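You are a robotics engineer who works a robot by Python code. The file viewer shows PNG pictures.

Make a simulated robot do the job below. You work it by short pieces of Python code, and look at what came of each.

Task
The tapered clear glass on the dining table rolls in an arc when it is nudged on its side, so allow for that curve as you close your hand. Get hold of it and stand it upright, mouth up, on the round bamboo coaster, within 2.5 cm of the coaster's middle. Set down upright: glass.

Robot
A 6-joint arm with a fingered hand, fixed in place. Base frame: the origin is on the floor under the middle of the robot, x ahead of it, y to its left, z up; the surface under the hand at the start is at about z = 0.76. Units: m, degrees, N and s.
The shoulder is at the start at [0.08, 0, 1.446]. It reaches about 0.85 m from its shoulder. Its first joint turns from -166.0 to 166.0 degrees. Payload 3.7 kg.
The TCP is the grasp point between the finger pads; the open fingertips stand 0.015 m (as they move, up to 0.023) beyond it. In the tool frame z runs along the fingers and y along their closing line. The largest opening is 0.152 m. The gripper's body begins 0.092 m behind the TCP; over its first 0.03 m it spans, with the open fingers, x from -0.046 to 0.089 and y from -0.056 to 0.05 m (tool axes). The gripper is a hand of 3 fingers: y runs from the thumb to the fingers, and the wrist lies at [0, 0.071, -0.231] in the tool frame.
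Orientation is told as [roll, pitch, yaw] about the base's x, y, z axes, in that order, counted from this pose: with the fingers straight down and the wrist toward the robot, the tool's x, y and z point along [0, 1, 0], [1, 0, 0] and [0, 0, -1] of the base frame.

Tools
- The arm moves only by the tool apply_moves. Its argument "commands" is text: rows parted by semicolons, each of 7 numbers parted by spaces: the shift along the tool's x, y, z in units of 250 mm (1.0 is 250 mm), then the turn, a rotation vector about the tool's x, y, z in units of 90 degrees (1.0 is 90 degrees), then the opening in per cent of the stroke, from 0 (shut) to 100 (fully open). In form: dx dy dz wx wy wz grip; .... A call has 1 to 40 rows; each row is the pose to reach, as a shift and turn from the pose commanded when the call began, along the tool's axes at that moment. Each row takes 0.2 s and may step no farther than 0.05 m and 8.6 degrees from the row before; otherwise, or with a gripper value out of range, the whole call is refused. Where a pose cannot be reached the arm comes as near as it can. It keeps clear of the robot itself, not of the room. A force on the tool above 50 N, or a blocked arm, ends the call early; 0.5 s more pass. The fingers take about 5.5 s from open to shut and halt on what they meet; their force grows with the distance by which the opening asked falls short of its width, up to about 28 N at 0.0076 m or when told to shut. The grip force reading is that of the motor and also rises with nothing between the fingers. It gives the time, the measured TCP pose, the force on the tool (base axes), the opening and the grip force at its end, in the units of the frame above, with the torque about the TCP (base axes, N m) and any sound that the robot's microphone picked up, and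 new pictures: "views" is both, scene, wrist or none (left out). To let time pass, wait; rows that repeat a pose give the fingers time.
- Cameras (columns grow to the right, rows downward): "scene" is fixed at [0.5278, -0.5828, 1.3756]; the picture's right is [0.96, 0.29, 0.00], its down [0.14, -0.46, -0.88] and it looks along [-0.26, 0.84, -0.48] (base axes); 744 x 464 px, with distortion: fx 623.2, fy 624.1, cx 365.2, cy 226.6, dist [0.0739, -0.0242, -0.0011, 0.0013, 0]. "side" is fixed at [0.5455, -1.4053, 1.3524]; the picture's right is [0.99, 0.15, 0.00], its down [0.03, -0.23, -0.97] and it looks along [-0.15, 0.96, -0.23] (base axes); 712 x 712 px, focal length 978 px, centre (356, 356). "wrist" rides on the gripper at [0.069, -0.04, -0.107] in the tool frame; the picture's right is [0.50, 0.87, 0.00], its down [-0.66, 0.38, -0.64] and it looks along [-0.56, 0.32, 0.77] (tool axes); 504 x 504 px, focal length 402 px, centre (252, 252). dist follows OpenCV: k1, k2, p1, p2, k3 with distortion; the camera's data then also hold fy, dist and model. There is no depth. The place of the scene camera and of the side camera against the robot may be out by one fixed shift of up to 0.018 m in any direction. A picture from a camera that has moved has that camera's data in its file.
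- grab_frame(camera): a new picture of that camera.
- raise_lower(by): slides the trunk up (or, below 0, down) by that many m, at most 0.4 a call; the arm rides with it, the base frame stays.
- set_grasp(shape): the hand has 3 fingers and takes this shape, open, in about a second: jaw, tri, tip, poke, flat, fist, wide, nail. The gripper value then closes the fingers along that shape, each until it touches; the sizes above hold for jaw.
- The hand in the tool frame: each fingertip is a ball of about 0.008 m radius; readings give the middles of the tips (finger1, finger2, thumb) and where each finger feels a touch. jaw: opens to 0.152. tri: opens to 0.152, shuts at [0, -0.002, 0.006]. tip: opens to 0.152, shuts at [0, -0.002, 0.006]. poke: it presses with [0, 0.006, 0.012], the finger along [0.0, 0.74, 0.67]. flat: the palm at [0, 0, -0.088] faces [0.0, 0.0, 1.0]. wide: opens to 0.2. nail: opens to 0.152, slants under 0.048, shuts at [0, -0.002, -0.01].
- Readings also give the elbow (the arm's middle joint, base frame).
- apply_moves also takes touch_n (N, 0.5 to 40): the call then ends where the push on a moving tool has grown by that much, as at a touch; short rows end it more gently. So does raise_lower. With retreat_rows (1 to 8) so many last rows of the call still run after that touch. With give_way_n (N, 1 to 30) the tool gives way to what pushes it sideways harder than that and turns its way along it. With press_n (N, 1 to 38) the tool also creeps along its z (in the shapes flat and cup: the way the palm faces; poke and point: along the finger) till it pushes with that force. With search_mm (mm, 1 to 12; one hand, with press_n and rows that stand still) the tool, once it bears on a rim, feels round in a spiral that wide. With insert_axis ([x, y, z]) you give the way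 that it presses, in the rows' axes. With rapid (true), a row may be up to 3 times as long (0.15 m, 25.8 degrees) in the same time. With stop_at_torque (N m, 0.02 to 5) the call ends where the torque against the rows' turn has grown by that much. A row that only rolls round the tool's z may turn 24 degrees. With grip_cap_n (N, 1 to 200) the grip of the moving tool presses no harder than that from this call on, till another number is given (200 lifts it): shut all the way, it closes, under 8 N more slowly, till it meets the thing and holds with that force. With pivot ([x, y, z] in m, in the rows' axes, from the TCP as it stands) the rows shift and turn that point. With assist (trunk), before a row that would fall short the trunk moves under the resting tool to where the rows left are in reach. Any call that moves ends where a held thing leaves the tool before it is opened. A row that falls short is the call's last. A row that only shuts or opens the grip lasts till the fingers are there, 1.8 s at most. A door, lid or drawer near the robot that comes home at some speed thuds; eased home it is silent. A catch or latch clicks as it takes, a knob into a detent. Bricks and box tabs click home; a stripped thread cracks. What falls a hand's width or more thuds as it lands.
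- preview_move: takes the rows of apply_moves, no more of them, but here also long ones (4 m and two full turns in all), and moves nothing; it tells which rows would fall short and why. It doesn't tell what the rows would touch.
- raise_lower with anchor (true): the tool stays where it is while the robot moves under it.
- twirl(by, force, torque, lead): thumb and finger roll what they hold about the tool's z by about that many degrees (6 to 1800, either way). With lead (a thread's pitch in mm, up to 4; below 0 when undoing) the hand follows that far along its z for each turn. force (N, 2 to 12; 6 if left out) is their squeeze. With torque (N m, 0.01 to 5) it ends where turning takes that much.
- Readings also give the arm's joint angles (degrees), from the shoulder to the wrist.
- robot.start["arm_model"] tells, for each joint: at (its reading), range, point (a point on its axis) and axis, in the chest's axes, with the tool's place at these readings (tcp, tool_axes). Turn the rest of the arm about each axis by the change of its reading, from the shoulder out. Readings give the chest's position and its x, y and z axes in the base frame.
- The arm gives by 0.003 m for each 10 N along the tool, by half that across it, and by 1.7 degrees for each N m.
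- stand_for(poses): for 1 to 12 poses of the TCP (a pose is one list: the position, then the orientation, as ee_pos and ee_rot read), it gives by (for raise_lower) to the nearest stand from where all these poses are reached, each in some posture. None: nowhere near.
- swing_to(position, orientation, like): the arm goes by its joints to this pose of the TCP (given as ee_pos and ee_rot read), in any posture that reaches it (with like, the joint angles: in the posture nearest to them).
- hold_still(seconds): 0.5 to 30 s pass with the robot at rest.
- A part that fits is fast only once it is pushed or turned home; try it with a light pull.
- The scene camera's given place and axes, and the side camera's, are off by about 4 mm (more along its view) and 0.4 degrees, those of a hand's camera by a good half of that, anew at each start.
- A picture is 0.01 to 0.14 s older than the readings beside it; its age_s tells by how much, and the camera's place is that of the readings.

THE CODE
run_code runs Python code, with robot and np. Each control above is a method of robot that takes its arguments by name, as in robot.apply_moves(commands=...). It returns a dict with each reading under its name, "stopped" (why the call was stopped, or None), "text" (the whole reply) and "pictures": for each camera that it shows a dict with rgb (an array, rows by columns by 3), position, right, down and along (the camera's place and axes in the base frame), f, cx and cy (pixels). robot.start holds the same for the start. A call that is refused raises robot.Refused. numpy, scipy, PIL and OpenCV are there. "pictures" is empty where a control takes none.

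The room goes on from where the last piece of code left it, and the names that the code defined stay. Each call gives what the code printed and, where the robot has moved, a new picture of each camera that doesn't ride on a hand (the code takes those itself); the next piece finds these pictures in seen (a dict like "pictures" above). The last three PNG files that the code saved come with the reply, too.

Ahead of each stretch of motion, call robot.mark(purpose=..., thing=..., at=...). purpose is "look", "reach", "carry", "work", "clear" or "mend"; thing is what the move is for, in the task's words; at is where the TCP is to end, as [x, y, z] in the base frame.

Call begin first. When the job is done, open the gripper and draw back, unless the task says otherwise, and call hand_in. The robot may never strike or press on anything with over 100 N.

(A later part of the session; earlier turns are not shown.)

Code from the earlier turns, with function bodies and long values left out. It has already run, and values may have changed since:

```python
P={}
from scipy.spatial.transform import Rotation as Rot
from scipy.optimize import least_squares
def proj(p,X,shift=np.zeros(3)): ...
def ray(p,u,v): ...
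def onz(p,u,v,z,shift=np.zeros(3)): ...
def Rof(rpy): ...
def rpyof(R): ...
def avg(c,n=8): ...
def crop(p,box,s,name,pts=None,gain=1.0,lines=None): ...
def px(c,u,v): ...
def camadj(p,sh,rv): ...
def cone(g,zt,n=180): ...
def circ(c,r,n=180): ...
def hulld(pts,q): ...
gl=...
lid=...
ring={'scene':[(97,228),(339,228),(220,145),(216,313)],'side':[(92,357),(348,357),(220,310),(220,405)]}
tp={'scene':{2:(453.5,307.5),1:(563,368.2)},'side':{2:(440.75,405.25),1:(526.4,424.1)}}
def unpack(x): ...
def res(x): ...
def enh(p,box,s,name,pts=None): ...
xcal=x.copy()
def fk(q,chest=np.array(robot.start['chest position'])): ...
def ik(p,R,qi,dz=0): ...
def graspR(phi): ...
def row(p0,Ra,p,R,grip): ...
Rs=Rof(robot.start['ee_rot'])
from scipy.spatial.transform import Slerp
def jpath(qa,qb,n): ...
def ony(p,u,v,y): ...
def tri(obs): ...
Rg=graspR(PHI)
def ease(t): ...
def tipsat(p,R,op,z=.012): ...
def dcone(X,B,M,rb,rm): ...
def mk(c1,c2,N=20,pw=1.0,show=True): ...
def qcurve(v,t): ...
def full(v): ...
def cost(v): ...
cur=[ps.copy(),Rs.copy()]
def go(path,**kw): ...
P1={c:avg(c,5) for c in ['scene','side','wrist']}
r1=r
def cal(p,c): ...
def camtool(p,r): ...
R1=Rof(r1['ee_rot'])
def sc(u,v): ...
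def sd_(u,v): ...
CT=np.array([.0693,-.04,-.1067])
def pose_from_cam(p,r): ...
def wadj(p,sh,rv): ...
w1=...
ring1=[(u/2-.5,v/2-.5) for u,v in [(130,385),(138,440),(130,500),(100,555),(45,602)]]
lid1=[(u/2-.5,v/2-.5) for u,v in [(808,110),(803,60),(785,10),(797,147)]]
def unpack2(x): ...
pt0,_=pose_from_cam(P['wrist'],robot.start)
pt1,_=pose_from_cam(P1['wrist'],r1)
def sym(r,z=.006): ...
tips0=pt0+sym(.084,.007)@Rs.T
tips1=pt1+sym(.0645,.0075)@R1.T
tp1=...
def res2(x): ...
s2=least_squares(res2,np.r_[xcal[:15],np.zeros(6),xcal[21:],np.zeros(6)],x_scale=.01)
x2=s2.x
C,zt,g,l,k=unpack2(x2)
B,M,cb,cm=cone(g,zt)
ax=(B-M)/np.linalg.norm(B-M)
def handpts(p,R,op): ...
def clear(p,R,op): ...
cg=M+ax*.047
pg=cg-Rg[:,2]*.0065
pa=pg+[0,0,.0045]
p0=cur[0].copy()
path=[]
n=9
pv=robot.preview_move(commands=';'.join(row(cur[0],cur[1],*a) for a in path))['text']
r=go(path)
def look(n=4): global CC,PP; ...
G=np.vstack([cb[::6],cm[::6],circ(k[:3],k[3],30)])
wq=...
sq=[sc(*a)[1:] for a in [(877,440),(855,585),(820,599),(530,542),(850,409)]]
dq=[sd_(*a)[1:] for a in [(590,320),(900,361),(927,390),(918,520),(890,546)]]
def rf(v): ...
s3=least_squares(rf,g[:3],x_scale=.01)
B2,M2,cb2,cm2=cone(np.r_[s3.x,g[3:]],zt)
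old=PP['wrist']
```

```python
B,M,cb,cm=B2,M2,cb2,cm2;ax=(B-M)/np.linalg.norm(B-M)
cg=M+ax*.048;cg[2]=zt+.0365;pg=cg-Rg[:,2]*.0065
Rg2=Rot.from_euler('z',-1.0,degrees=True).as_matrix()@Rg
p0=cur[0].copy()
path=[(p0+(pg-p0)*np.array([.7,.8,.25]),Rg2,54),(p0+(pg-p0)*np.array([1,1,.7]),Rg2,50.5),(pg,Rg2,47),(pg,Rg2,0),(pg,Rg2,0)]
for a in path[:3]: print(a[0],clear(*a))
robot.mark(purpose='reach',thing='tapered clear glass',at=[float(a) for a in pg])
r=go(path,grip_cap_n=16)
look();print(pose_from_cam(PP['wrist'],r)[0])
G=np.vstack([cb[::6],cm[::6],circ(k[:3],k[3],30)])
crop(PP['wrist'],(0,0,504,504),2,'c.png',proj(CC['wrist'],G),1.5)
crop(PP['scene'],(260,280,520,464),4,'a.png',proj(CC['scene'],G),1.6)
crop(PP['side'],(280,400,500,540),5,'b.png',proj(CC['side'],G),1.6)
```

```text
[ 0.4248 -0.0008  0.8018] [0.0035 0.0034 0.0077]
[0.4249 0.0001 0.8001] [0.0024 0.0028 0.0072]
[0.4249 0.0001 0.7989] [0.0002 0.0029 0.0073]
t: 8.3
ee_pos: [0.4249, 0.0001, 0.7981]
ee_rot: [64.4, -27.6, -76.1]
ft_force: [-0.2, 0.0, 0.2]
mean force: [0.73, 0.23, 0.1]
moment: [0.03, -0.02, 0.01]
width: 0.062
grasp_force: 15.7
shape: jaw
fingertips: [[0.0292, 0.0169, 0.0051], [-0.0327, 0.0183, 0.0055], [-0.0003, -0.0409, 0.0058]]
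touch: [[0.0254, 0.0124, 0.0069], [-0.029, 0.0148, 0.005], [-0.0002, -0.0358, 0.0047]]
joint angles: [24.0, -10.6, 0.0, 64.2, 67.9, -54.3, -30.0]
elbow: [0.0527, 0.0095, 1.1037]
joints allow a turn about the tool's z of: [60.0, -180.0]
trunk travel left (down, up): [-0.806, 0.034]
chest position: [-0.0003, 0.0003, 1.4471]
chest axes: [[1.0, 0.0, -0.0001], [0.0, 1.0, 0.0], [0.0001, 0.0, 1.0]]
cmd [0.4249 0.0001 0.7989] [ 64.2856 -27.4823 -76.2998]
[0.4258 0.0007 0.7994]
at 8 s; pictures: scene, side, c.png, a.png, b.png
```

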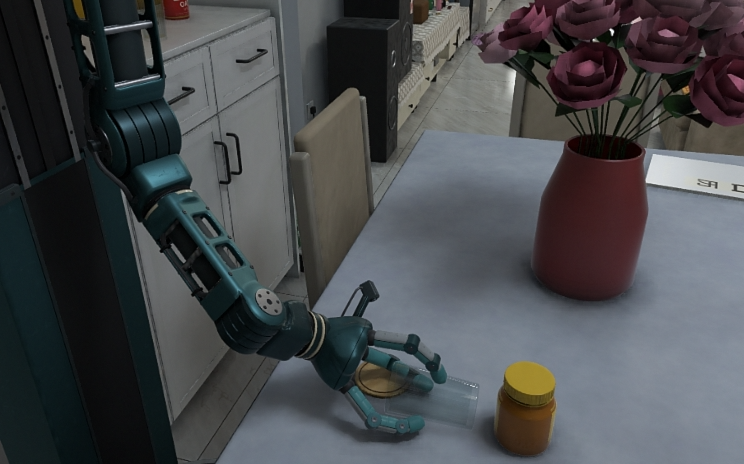

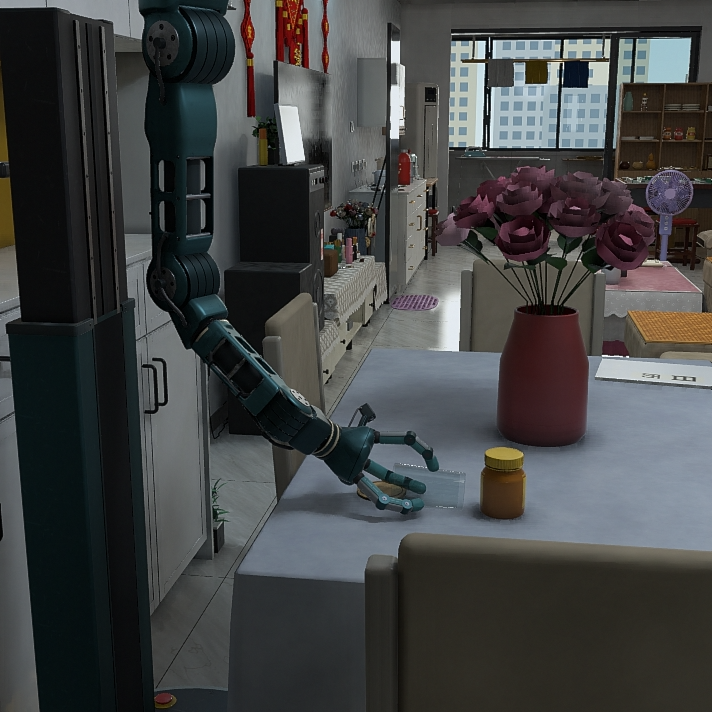

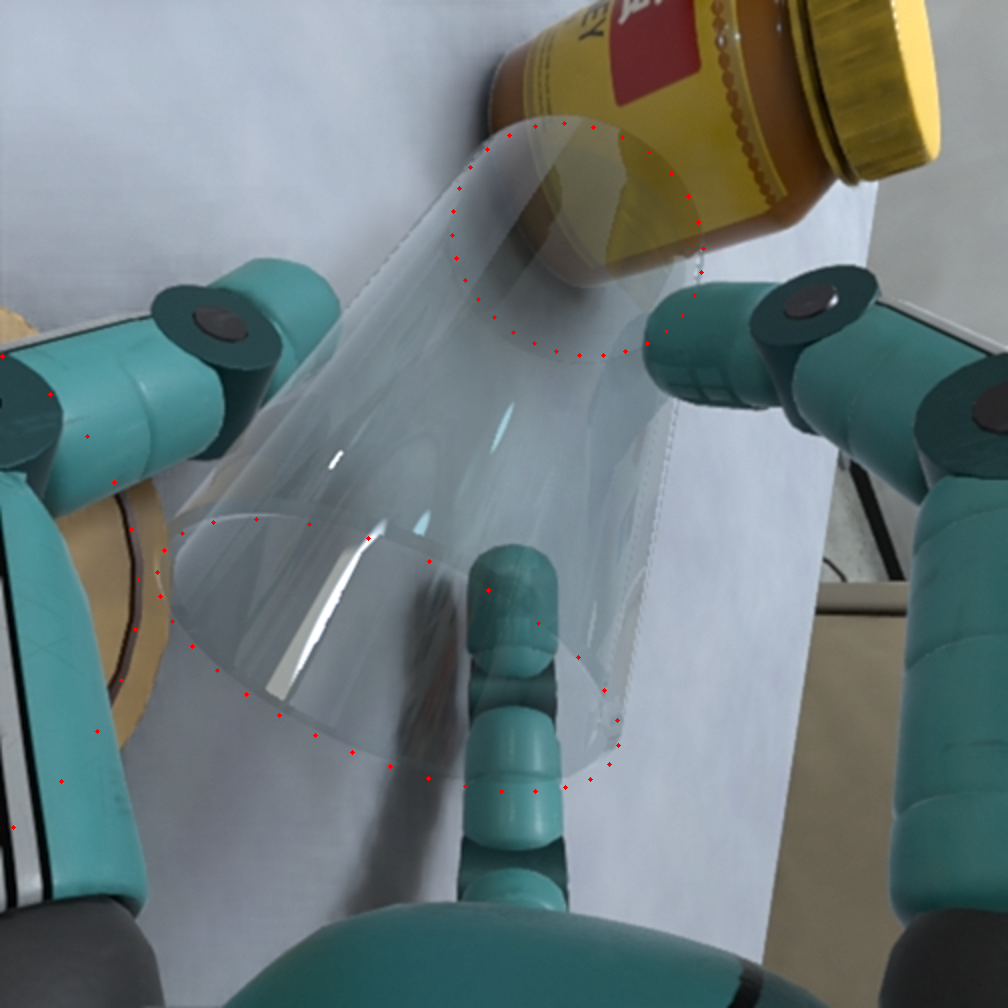

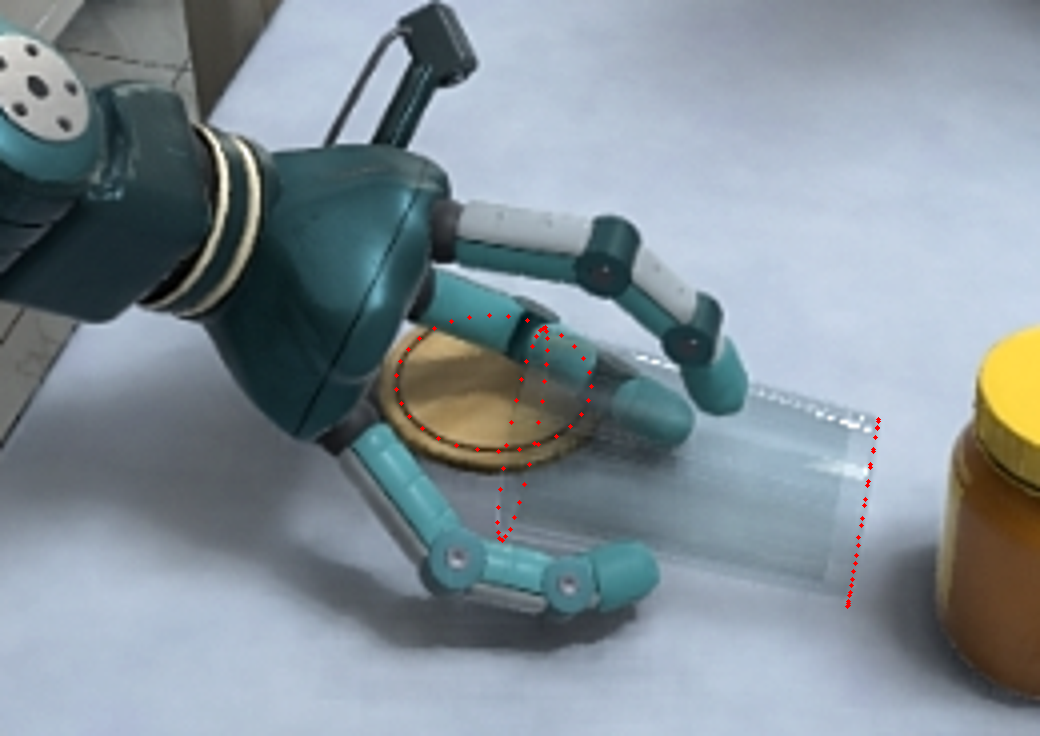

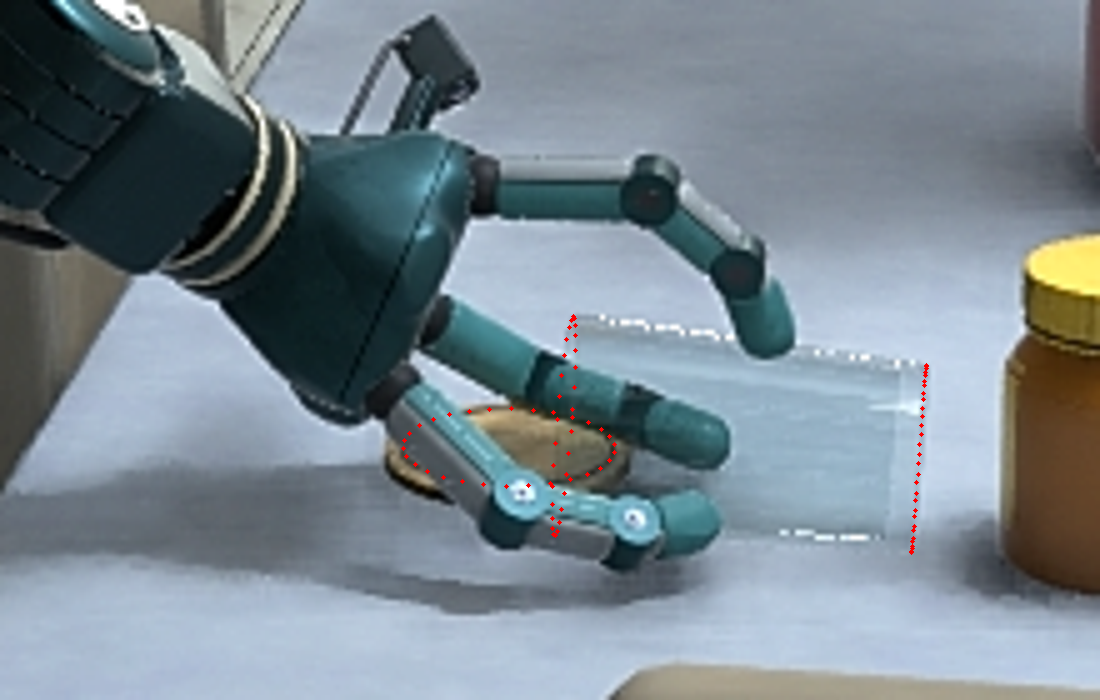

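```python
pG,RG=cur[0].copy(),cur[1].copy()
Bt=RG.T@(B-pG);Mt=RG.T@(M+[0,0,.001]-pG)
def glassrings(Bw,Mw,n=90):
    a=(Mw-Bw)/np.linalg.norm(Mw-Bw);e1=np.cross(a,[0.1,1,0]);e1/=np.linalg.norm(e1);e2=np.cross(a,e1)
    t=np.linspace(0,2*np.pi,n,endpoint=False)[:,None];c=np.cos(t)*e1+np.sin(t)*e2
    return np.vstack([Bw+g[4]*c,Mw+g[5]*c])
def final(Bt,Mt,Rnow,yaw):
    a=Rnow@(Mt-Bt);Ru=Rot.align_vectors([[0,0,1]],[a/np.linalg.norm(a)])[0].as_matrix()
    Rf=Rot.from_euler('z',yaw,degrees=True).as_matrix()@Ru@Rnow
    return k[:3]-Rf@Bt,Rf
pF,RF=final(Bt,Mt,RG,-65)
q=np.array(r['joint angles']);sl=Slerp([0,1],Rot.from_matrix([RG,RF]))
for t in np.linspace(0,1,11): q,e,pts=ik(pG+(pF-pG)*t+[0,0,.025],sl(t).as_matrix(),q);print(q.round(0),pts[3])
for dz in [0,.05,.1]: print(dz,ik(pF+[0,0,dz],RF,q)[0].round(0))
path=[]
for i in range(1,6):
    t=ease(i/5);p=pG+np.array([-.002*t*t,.002*t*t,.03*t]);R=sl(.07*t*t).as_matrix();path.append((p,R,0))
    X=glassrings(p+R@Bt,p+R@Mt);print(p,X[:,2].min()-zt,X[:,0].max())
pv=robot.preview_move(commands=';'.join(row(cur[0],cur[1],*a) for a in path))['text'];print(pv);assert pv.startswith('every')
robot.mark(purpose='carry',thing='tapered clear glass',at=[float(a) for a in pF])
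r=go(path)
def show(r,bs=(260,250,520,464),bd=(280,370,500,540)):
    look();p,R=pose_from_cam(PP['wrist'],r);print('true',p)
    G=np.vstack([glassrings(p+R@Bt,p+R@Mt,30),circ(k[:3],k[3],30)])
    crop(PP['wrist'],(0,0,504,504),2,'c.png',proj(CC['wrist'],G),1.5)
    crop(PP['scene'],bs,4,'a.png',proj(CC['scene'],G),1.6)
    crop(PP['side'],bd,5,'b.png',proj(CC['side'],G),1.6)
show(r)
```

```text
[ 24. -14.   0.  74.  64. -57. -23.] [0.0365 0.0194 1.1073]
[ 20. -16.   0.  82.  59. -57.  -3.] [0.0222 0.0207 1.1095]
[ 16. -17.   0.  88.  54. -59.  16.] [0.0155 0.0187 1.1106]
[ 14. -17.   0.  93.  50. -62.  33.] [0.0157 0.0156 1.1104]
[ 12. -16.   0.  96.  48. -66.  48.] [0.0217 0.0126 1.1092]
[ 11. -14.   0.  98.  46. -71.  62.] [0.0322 0.0099 1.1075]
[ 12. -12.   0.  99.  46. -75.  74.] [0.0458 0.0072 1.1058]
[ 12.  -9.   0.  98.  47. -79.  85.] [0.0611 0.0043 1.1046]
[ 14.  -6.   0.  96.  48. -83.  95.] [0.077  0.0009 1.1041]
[ 15.  -4.   0.  93.  50. -85. 104.] [ 0.0925 -0.0032  1.1043]
[ 17.  -1.   0.  90.  52. -88. 112.] [ 0.1069 -0.0078  1.1053]
0 [ 17.  -0.   0.  83.  52. -84. 107.]
0.05 [ 17.  -2.   0.  96.  52. -91. 116.]
0.1 [ 17.  -1.   0. 106.  53. -98. 125.]
[0.4249 0.0002 0.802 ] 0.0030682378673986266 0.4932718531106482
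[0.4247 0.0004 0.8095] 0.009821397693340228 0.4931674666557441
[0.4241 0.001  0.8184] 0.016913079721182722 0.49297856501901294
[0.4233 0.0017 0.8258] 0.022064102079580206 0.4927595901204345
[0.4229 0.0021 0.8289] 0.02401815916868366 0.4926238200836716
every row is in reach
fingertips at the last pose, as now bent (base frame): [[0.444, -0.001, 0.856], [0.418, -0.03, 0.808], [0.421, 0.039, 0.81]]
t: 9.7
ee_pos: [0.4236, 0.0004, 0.8295]
ee_rot: [59.0, -23.1, -77.6]
ft_force: [-0.3, 0.0, -1.3]
moment: [-0.01, 0.01, -0.03]
width: 0.0616
grasp_force: 15.6
shape: jaw
fingertips: [[0.028, 0.0156, 0.0043], [-0.0318, 0.0176, 0.0043], [-0.0003, -0.0409, 0.0058]]
touch: [[0.025, 0.0129, 0.006], [-0.0275, 0.0146, 0.0045], [0.0003, -0.0356, 0.0054]]
joint angles: [21.2, -15.5, 0.0, 80.7, 59.5, -57.8, -7.6]
elbow: [0.0255, 0.02, 1.1058]
joints allow a turn about the tool's z of: [100.0, -230.0]
trunk travel left (down, up): [-0.806, 0.034]
chest position: [-0.0004, 0.0004, 1.4471]
chest axes: [[1.0, 0.0, 0.0], [0.0, 1.0, -0.0001], [0.0, 0.0001, 1.0]]
cmd [0.4229 0.0021 0.8289] [ 59.2461 -23.053  -77.7607]
true [0.4221 0.0007 0.8298]
at 10 s; pictures: scene, side, c.png, a.png, b.png
```

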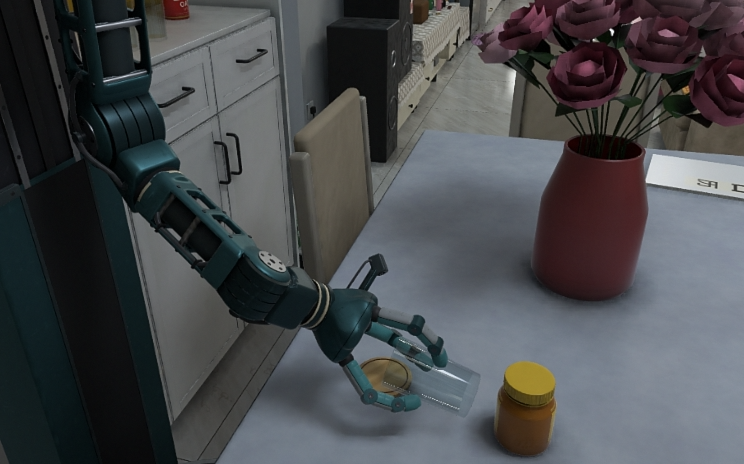

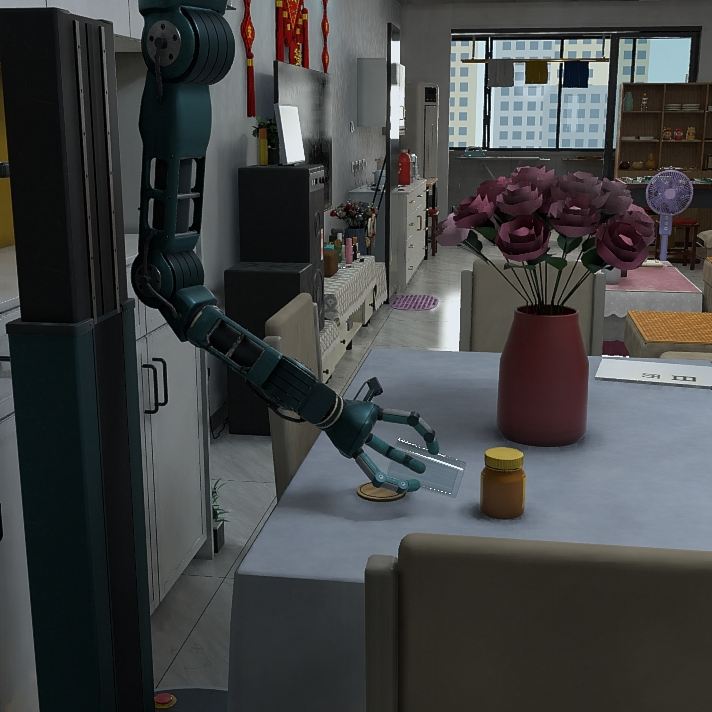

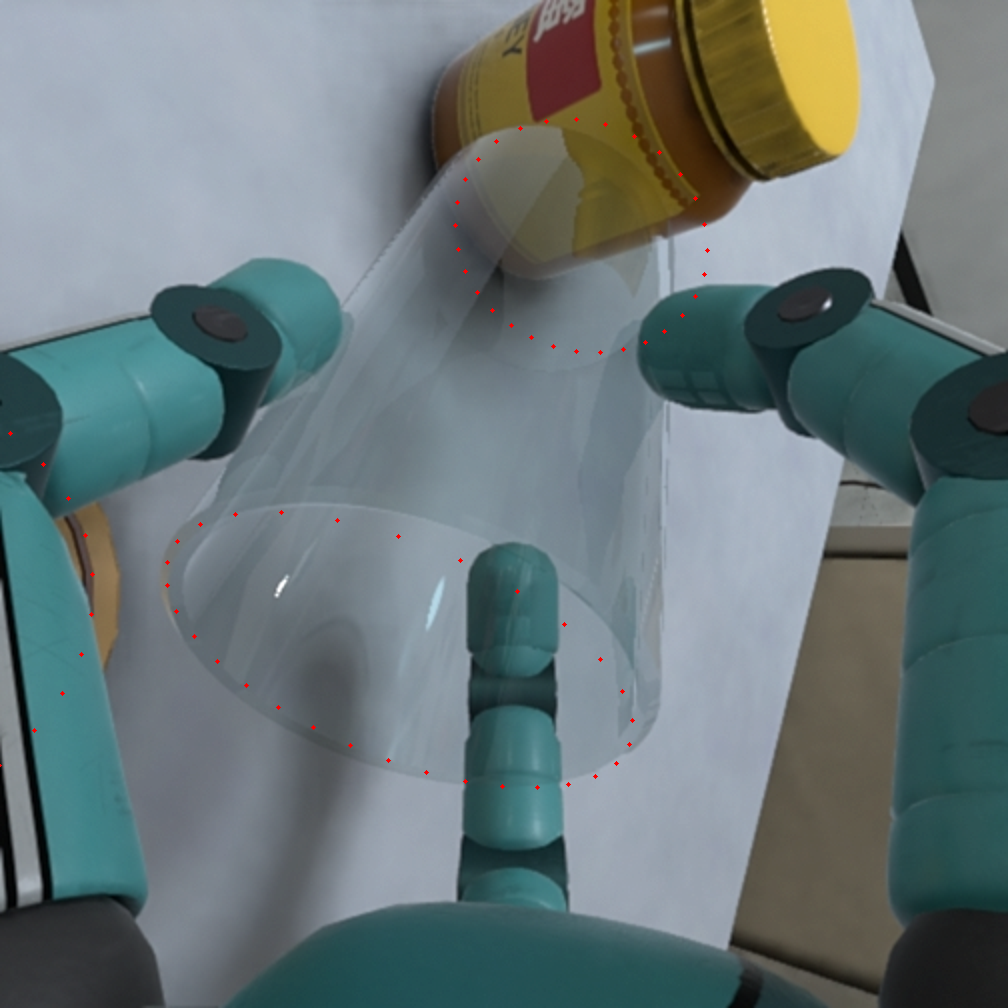

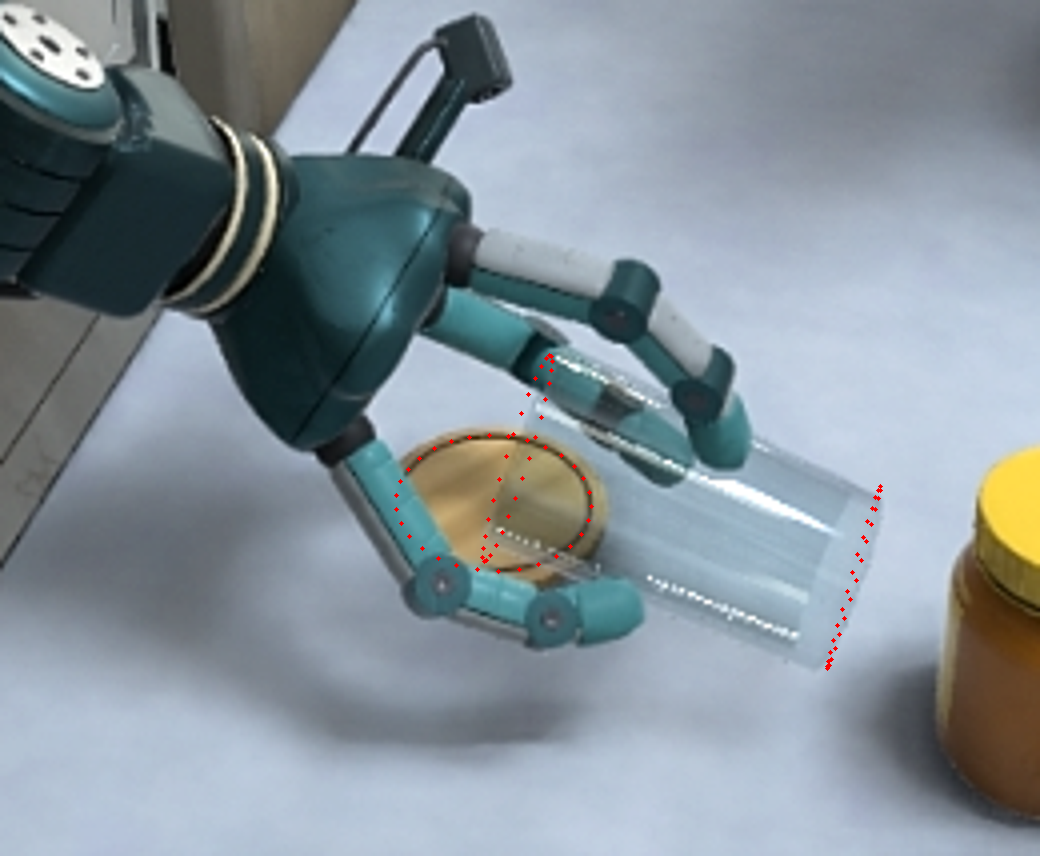

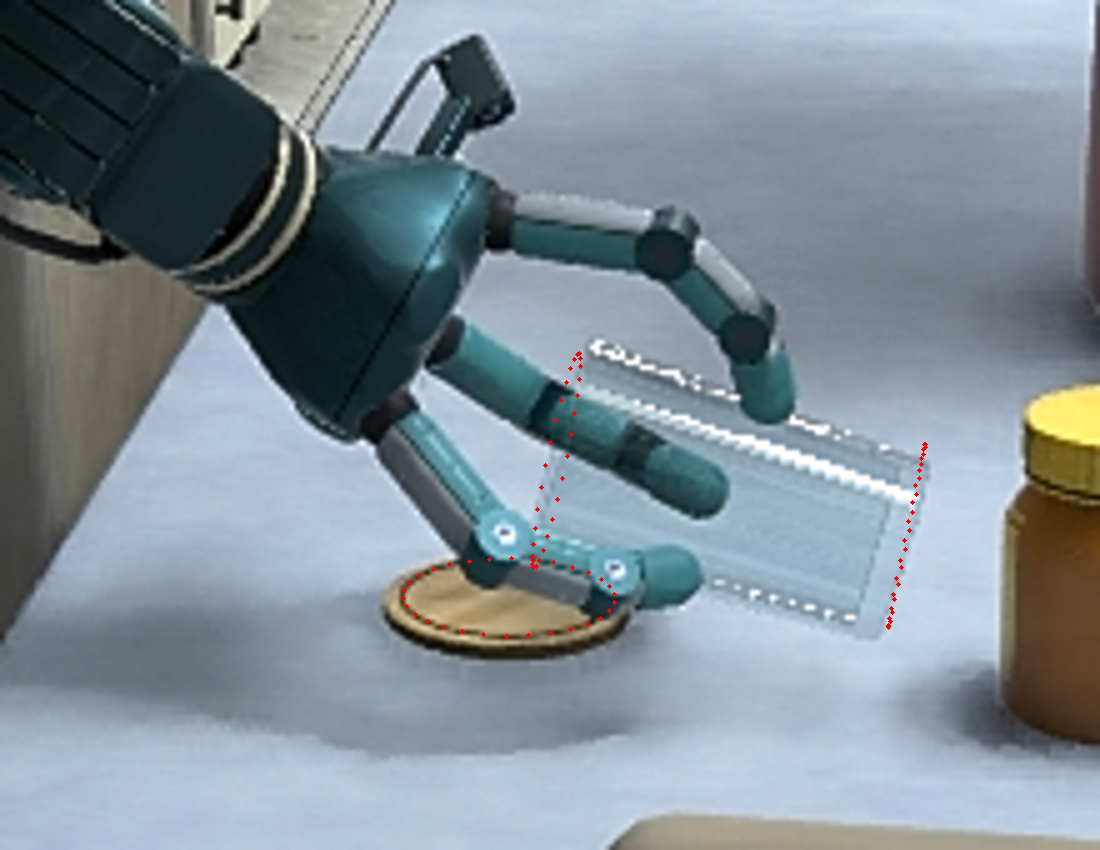

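```python
def fitheld(r,wq,sq,dq,bs=(260,250),bd=(280,370)):
    p,R=pose_from_cam(PP['wrist'],r)
    wq=[(u/2-.5,v/2-.5) for u,v in wq];sq=[(bs[0]+u/4-.5,bs[1]+v/4-.5) for u,v in sq];dq=[(bd[0]+u/5-.5,bd[1]+v/5-.5) for u,v in dq]
    def bm(v):
        a=np.array([v[3],v[4],-1]);a/=np.linalg.norm(a);return v[:3],v[:3]+a*g[3]
    def rf(v):
        b,m=bm(v);X=glassrings(p+R@b,p+R@m,180)
        return np.r_[hulld(proj(CC['wrist'],X),wq)/1.2,hulld(proj(CC['scene'],X+v[5:8]),sq)/.7,hulld(proj(CC['side'],X+v[5:8]),dq)/.7,v[5:8]/.001]
    a=(Mt-Bt);a/=-a[2]
    s=least_squares(rf,np.r_[Bt,a[:2],0,0,0],x_scale=.01);b,m=bm(s.x)
    print('res',s.fun.round(1));print('in hand',b,m,'phi',np.degrees(np.arctan(np.hypot(*s.x[3:5]))),'world base',p+R@b,'axis',R@(m-b)/g[3],'sd',np.sqrt(np.diag(np.linalg.inv(s.jac.T@s.jac)))[:5]);return b,m
Bt,Mt=fitheld(r,[(440,172),(360,287),(220,480),(162,580),(190,650),(300,735),(420,777),(620,762),(660,690),(666,500),(672,250),(530,125)],
  [(860,486),(770,443),(800,663),(690,621),(879,540),(850,635)],[(900,450),(640,354),(850,632),(720,595),(926,490),(897,600),(568,385),(537,500)])
pF,RF=final(Bt,Mt,RG,-62)
print(pF,rpyof(RF))
p0,Ra=cur[0].copy(),cur[1].copy();sl=Slerp([0,1],Rot.from_matrix([Ra,RF]))
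h0=glassrings(p0+Ra@Bt,p0+Ra@Mt)[:,2].min();h1=k[2]+.015
path=[];n=18;q=np.array(r['joint angles']);RR=Ra
for i in range(1,n+1):
    t=.85*ease(i/n)+.15*i/n;t=min(t,1);R=sl(t).as_matrix();p=p0+(pF-p0)*t**1.3
    p[2]+=h0+(h1-h0)*t+.02*t*(1-t)-glassrings(p+R@Bt,p+R@Mt)[:,2].min()
    X=glassrings(p+R@Bt,p+R@Mt);q,e,pts=ik(p,R,q);path.append((p,R,0))
    print(p,round(np.degrees(Rot.from_matrix(RR.T@R).magnitude()),1),q.round(0),pts[3][0].round(3),round(dcone(X,np.r_[l[:2],zt],l[:3],.035,.035).min(),3));RR=R
pv=robot.preview_move(commands=';'.join(row(cur[0],cur[1],*a) for a in path))['text'];print(pv)
```

```text
res [ 0.2 -0.5  0.1  0.4 -0.1  0.   0.1  0.3 -0.1  0.1 -0.5 -0.2 -0.4 -0.6 -0.8 -0.6  0.5  2.3 -0.2  0.1 -0.1 -0.8  0.2  1.3  2.4  1.2  1.6  0.1  0.9]
in hand [0.0088 0.0024 0.0669] [-0.0134 -0.0099 -0.0389] phi 13.524459300261588 world base [0.4852 0.0016 0.806 ] axis [-0.9667  0.0247  0.2548] sd [0.0004 0.0003 0.0003 0.0063 0.0042]
[0.3611 0.0425 0.8328] [ -11.8868    6.4979 -121.3248]
[0.4226 0.0023 0.8303] 1.5 [ 20. -16.   0.  81.  59. -57.  -5.] 0.025 0.021
[0.4218 0.0029 0.8329] 2.7 [ 19. -16.   0.  84.  57. -58.   1.] 0.022 0.022
[0.4203 0.0038 0.8364] 3.8 [ 18. -17.   0.  87.  55. -58.   8.] 0.019 0.024
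[0.4181 0.0053 0.8404] 4.8 [ 16. -17.   0.  90.  53. -60.  17.] 0.016 0.026
[0.4152 0.0072 0.8447] 5.6 [ 15. -17.   0.  94.  50. -61.  27.] 0.015 0.03
[0.4116 0.0095 0.849 ] 6.2 [ 13. -17.   0.  97.  47. -64.  38.] 0.016 0.035
[0.4075 0.0122 0.8528] 6.7 [ 12. -16.   0.  99.  45. -67.  48.] 0.02 0.041
[0.4028 0.0152 0.8559] 7.0 [ 11. -15.   0. 101.  44. -70.  58.] 0.026 0.049
[0.3978 0.0185 0.8581] 7.2 [ 10. -14.   0. 102.  43. -73.  67.] 0.034 0.058
[0.3926 0.0219 0.8593] 7.2 [ 10. -12.   0. 103.  43. -76.  76.] 0.044 0.068
[0.3872 0.0254 0.8595] 7.0 [ 10. -10.   0. 102.  43. -79.  83.] 0.054 0.078
[0.3819 0.0289 0.8587] 6.7 [ 11.  -9.   0. 101.  44. -81.  90.] 0.063 0.089
[0.3768 0.0322 0.8571] 6.2 [ 11.  -7.   0.  99.  45. -82.  95.] 0.072 0.099
[0.3722 0.0352 0.855 ] 5.6 [ 12.  -6.   0.  97.  45. -83. 100.] 0.08 0.109
[0.3681 0.0379 0.8527] 4.8 [ 12.  -5.   0.  95.  46. -84. 104.] 0.087 0.118
[0.3648 0.0401 0.8505] 3.8 [ 13.  -4.   0.  94.  47. -85. 106.] 0.092 0.125
[0.3624 0.0416 0.8488] 2.7 [ 13.  -3.   0.  92.  47. -85. 108.] 0.096 0.13
[0.3611 0.0425 0.8478] 1.5 [ 13.  -3.   0.  91.  48. -85. 109.] 0.098 0.133
every row is in reach
fingertips at the last pose, as now bent (base frame): [[0.377, 0.016, 0.835], [0.325, 0.044, 0.847], [0.383, 0.078, 0.846]]
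at 10 s; pictures: scene, side
```

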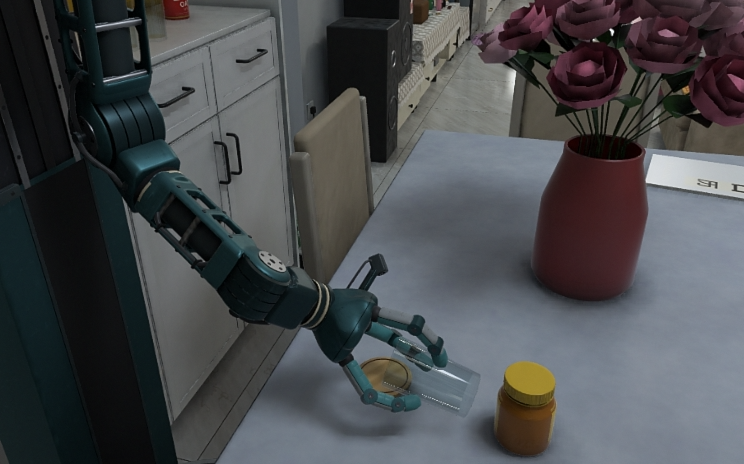

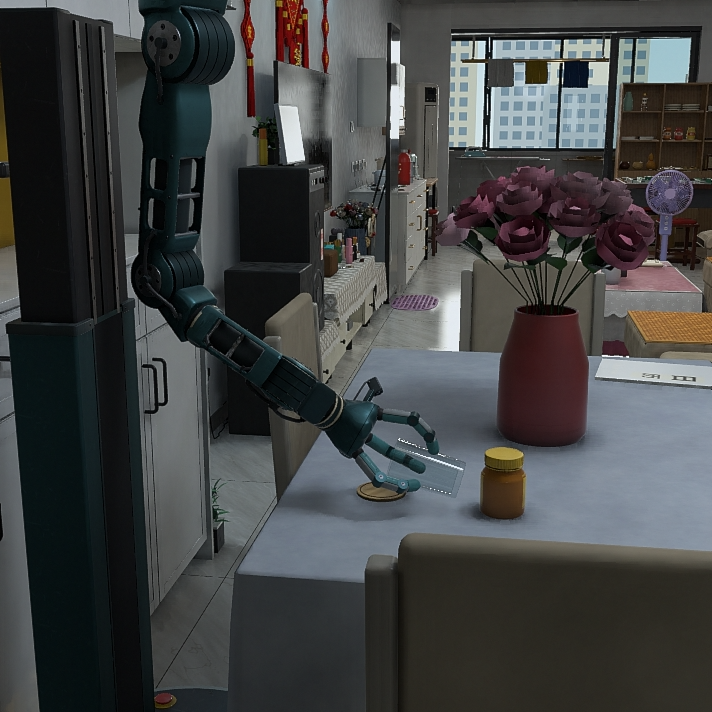

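```python
robot.mark(purpose='carry',thing='tapered clear glass',at=[float(a) for a in pF])
r=go(path)
show(r,bs=(260,220,520,434),bd=(280,360,500,530))
```

```text
t: 13.8
ee_pos: [0.3626, 0.0428, 0.8488]
ee_rot: [-11.8, 6.4, -121.3]
ft_force: [-0.3, 0.0, -1.2]
moment: [-0.01, -0.01, 0.01]
width: 0.0609
grasp_force: 15.9
shape: jaw
fingertips: [[0.028, 0.0156, 0.0043], [-0.0322, 0.0188, 0.0059], [-0.0003, -0.0409, 0.0058]]
touch: [[0.0241, 0.0126, 0.006], [-0.028, 0.0146, 0.0044], [-0.0002, -0.036, 0.0055]]
joint angles: [13.2, -2.6, 0.0, 92.0, 47.5, -85.2, 109.5]
elbow: [0.0995, -0.0021, 1.102]
joints allow a turn about the tool's z of: [50.0, -50.0]
trunk travel left (down, up): [-0.806, 0.034]
chest position: [-0.0001, 0.0003, 1.4471]
chest axes: [[1.0, 0.0, -0.0002], [0.0, 1.0, 0.0], [0.0002, 0.0, 1.0]]
cmd [0.3611 0.0425 0.8478] [ -11.8868    6.4979 -121.3248]
true [0.3627 0.0417 0.8474]
at 14 s; pictures: scene, side, c.png, a.png, b.png
```

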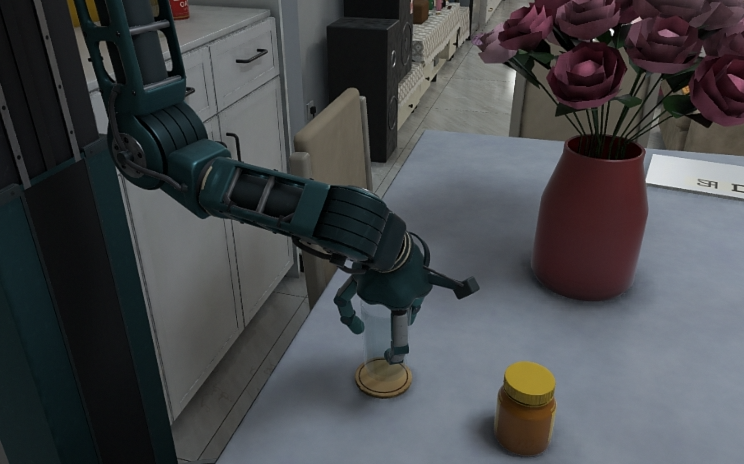

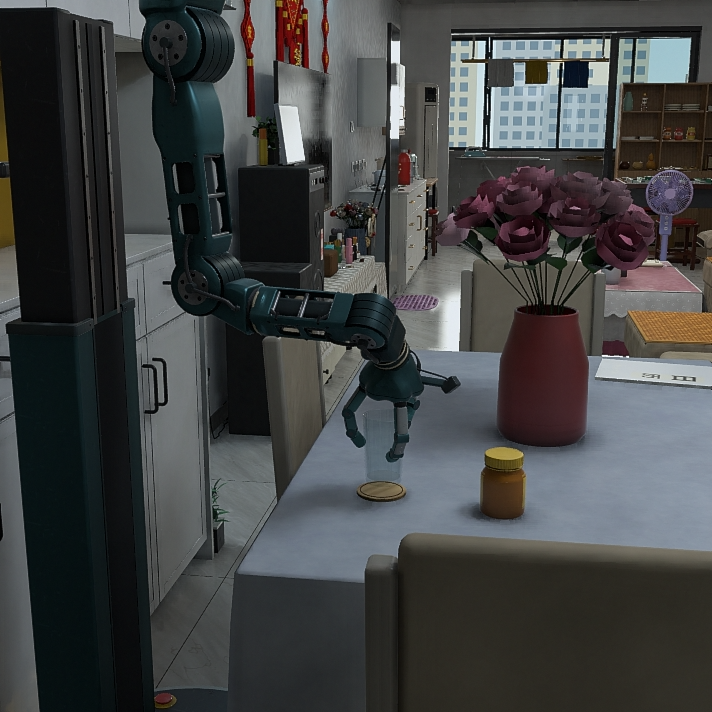

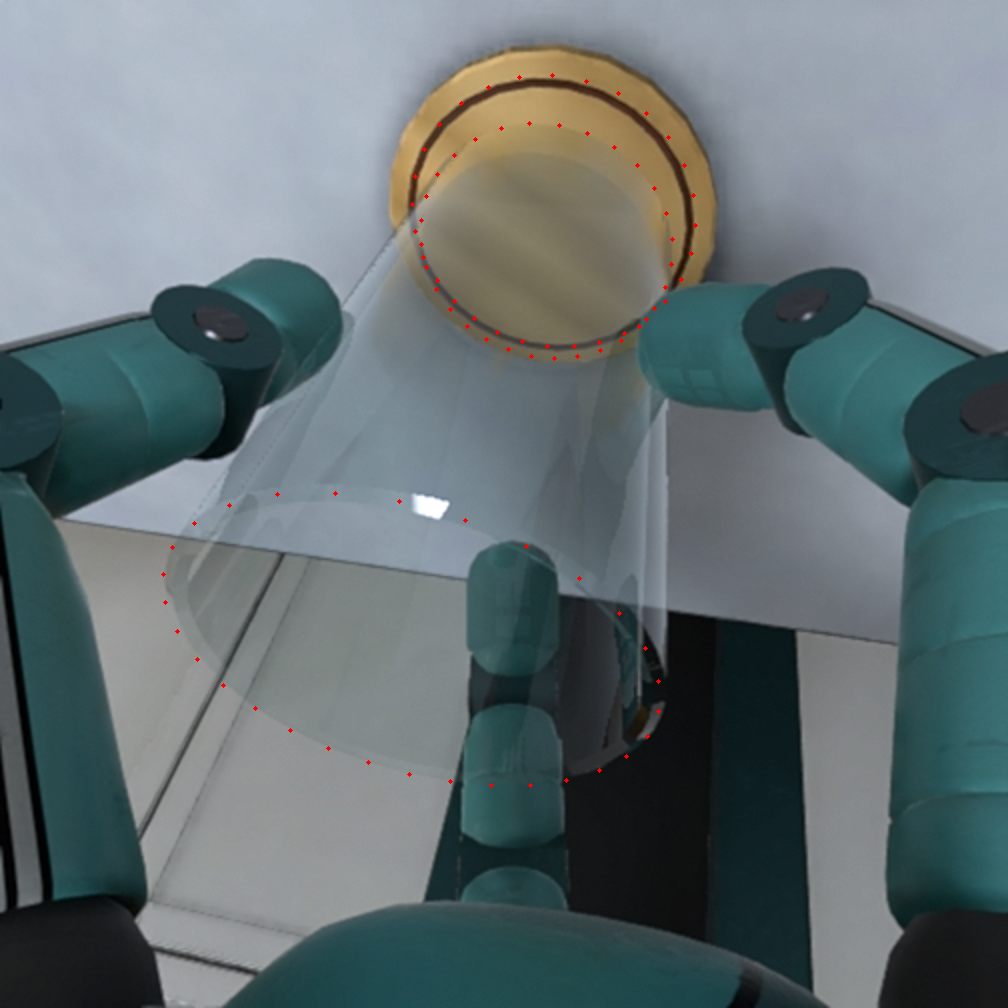

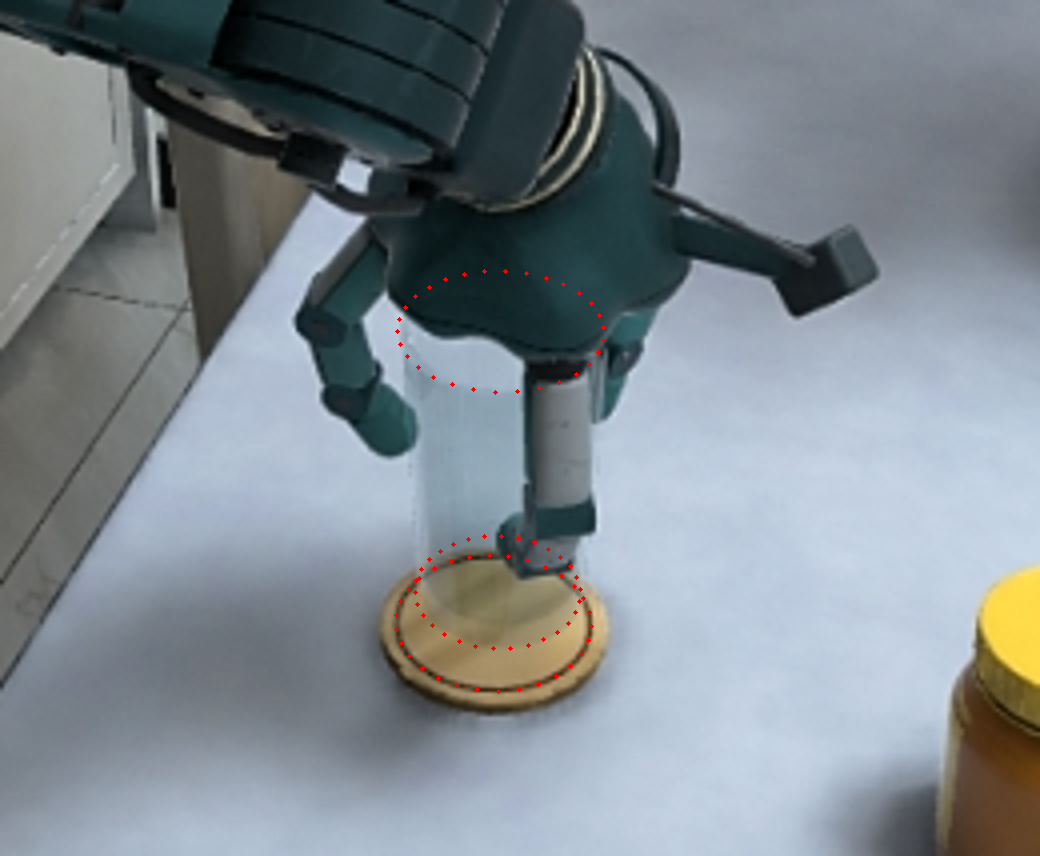

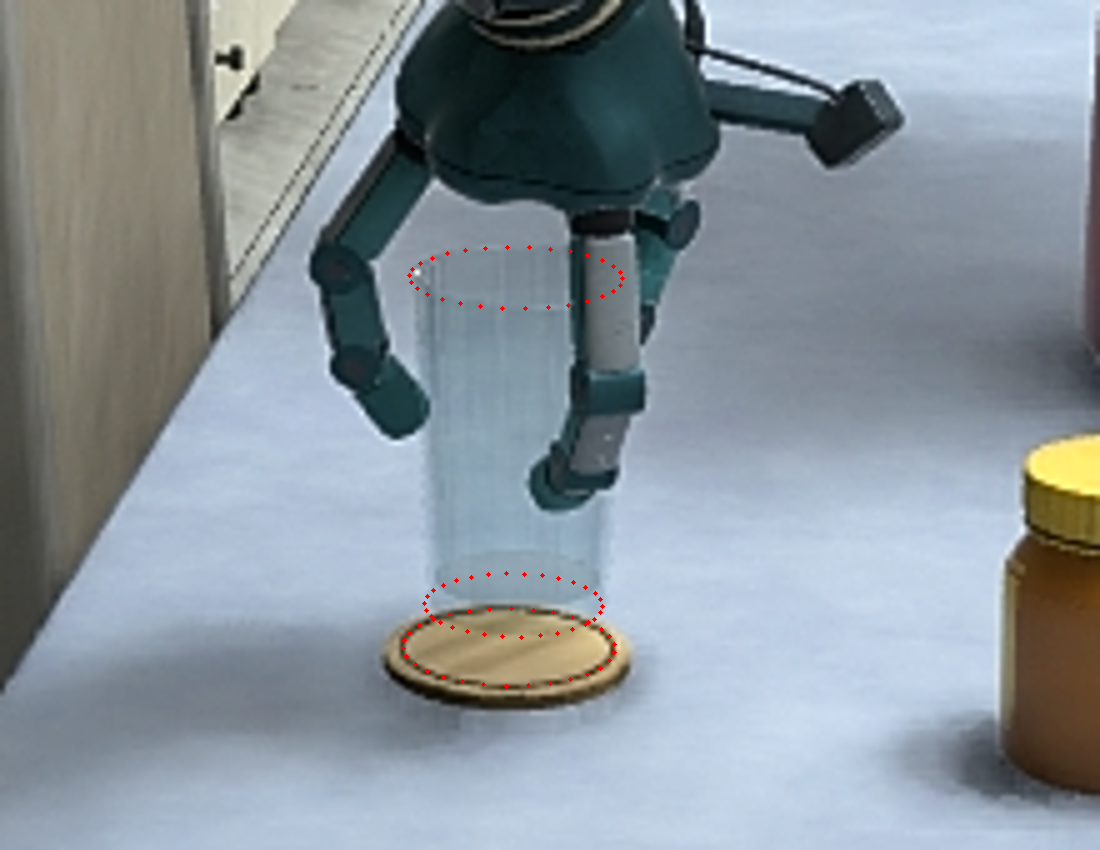

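```python
p0,Ra=cur[0].copy(),cur[1].copy()
path=[(p0+[-.002*min(1,d/.008),0,-d],Ra,0) for d in [.004,.008,.011,.0128,.0141,.0152,.0162,.0172,.0182]]
robot.mark(purpose='carry',thing='tapered clear glass',at=[float(a) for a in pF])
r=go(path,touch_n=2.5)
show(r,bs=(260,220,520,434),bd=(280,360,500,530))
```

```text
t: 15.9
ee_pos: [0.3608, 0.0413, 0.8327]
ee_rot: [-11.7, 6.2, -121.3]
ft_force: [0.3, -0.5, -1.0]
moment: [-0.04, -0.03, 0.02]
width: 0.0609
grasp_force: 16.1
shape: jaw
fingertips: [[0.028, 0.0156, 0.0043], [-0.0322, 0.0188, 0.0059], [-0.0003, -0.0409, 0.0058]]
touch: [[0.0236, 0.0138, 0.0063], [-0.028, 0.0152, 0.0046], [0.0002, -0.036, 0.0047]]
joint angles: [13.2, -2.6, 0.0, 88.7, 47.7, -83.0, 107.0]
elbow: [0.0995, -0.0021, 1.102]
joints allow a turn about the tool's z of: [50.0, -60.0]
trunk travel left (down, up): [-0.806, 0.034]
chest position: [-0.0003, 0.0003, 1.4471]
chest axes: [[1.0, 0.0, -0.0001], [0.0, 1.0, 0.0], [0.0001, 0.0, 1.0]]
stopped in row 8: the force on the tool changed by as much as was asked; the commanded pose now lies on the row's line, as far along as the tool got
cmd [0.3608 0.0413 0.8327] [ -11.7    6.2 -121.3]
true [0.3596 0.0419 0.8321]
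at 16 s; pictures: scene, side, c.png, a.png, b.png
```

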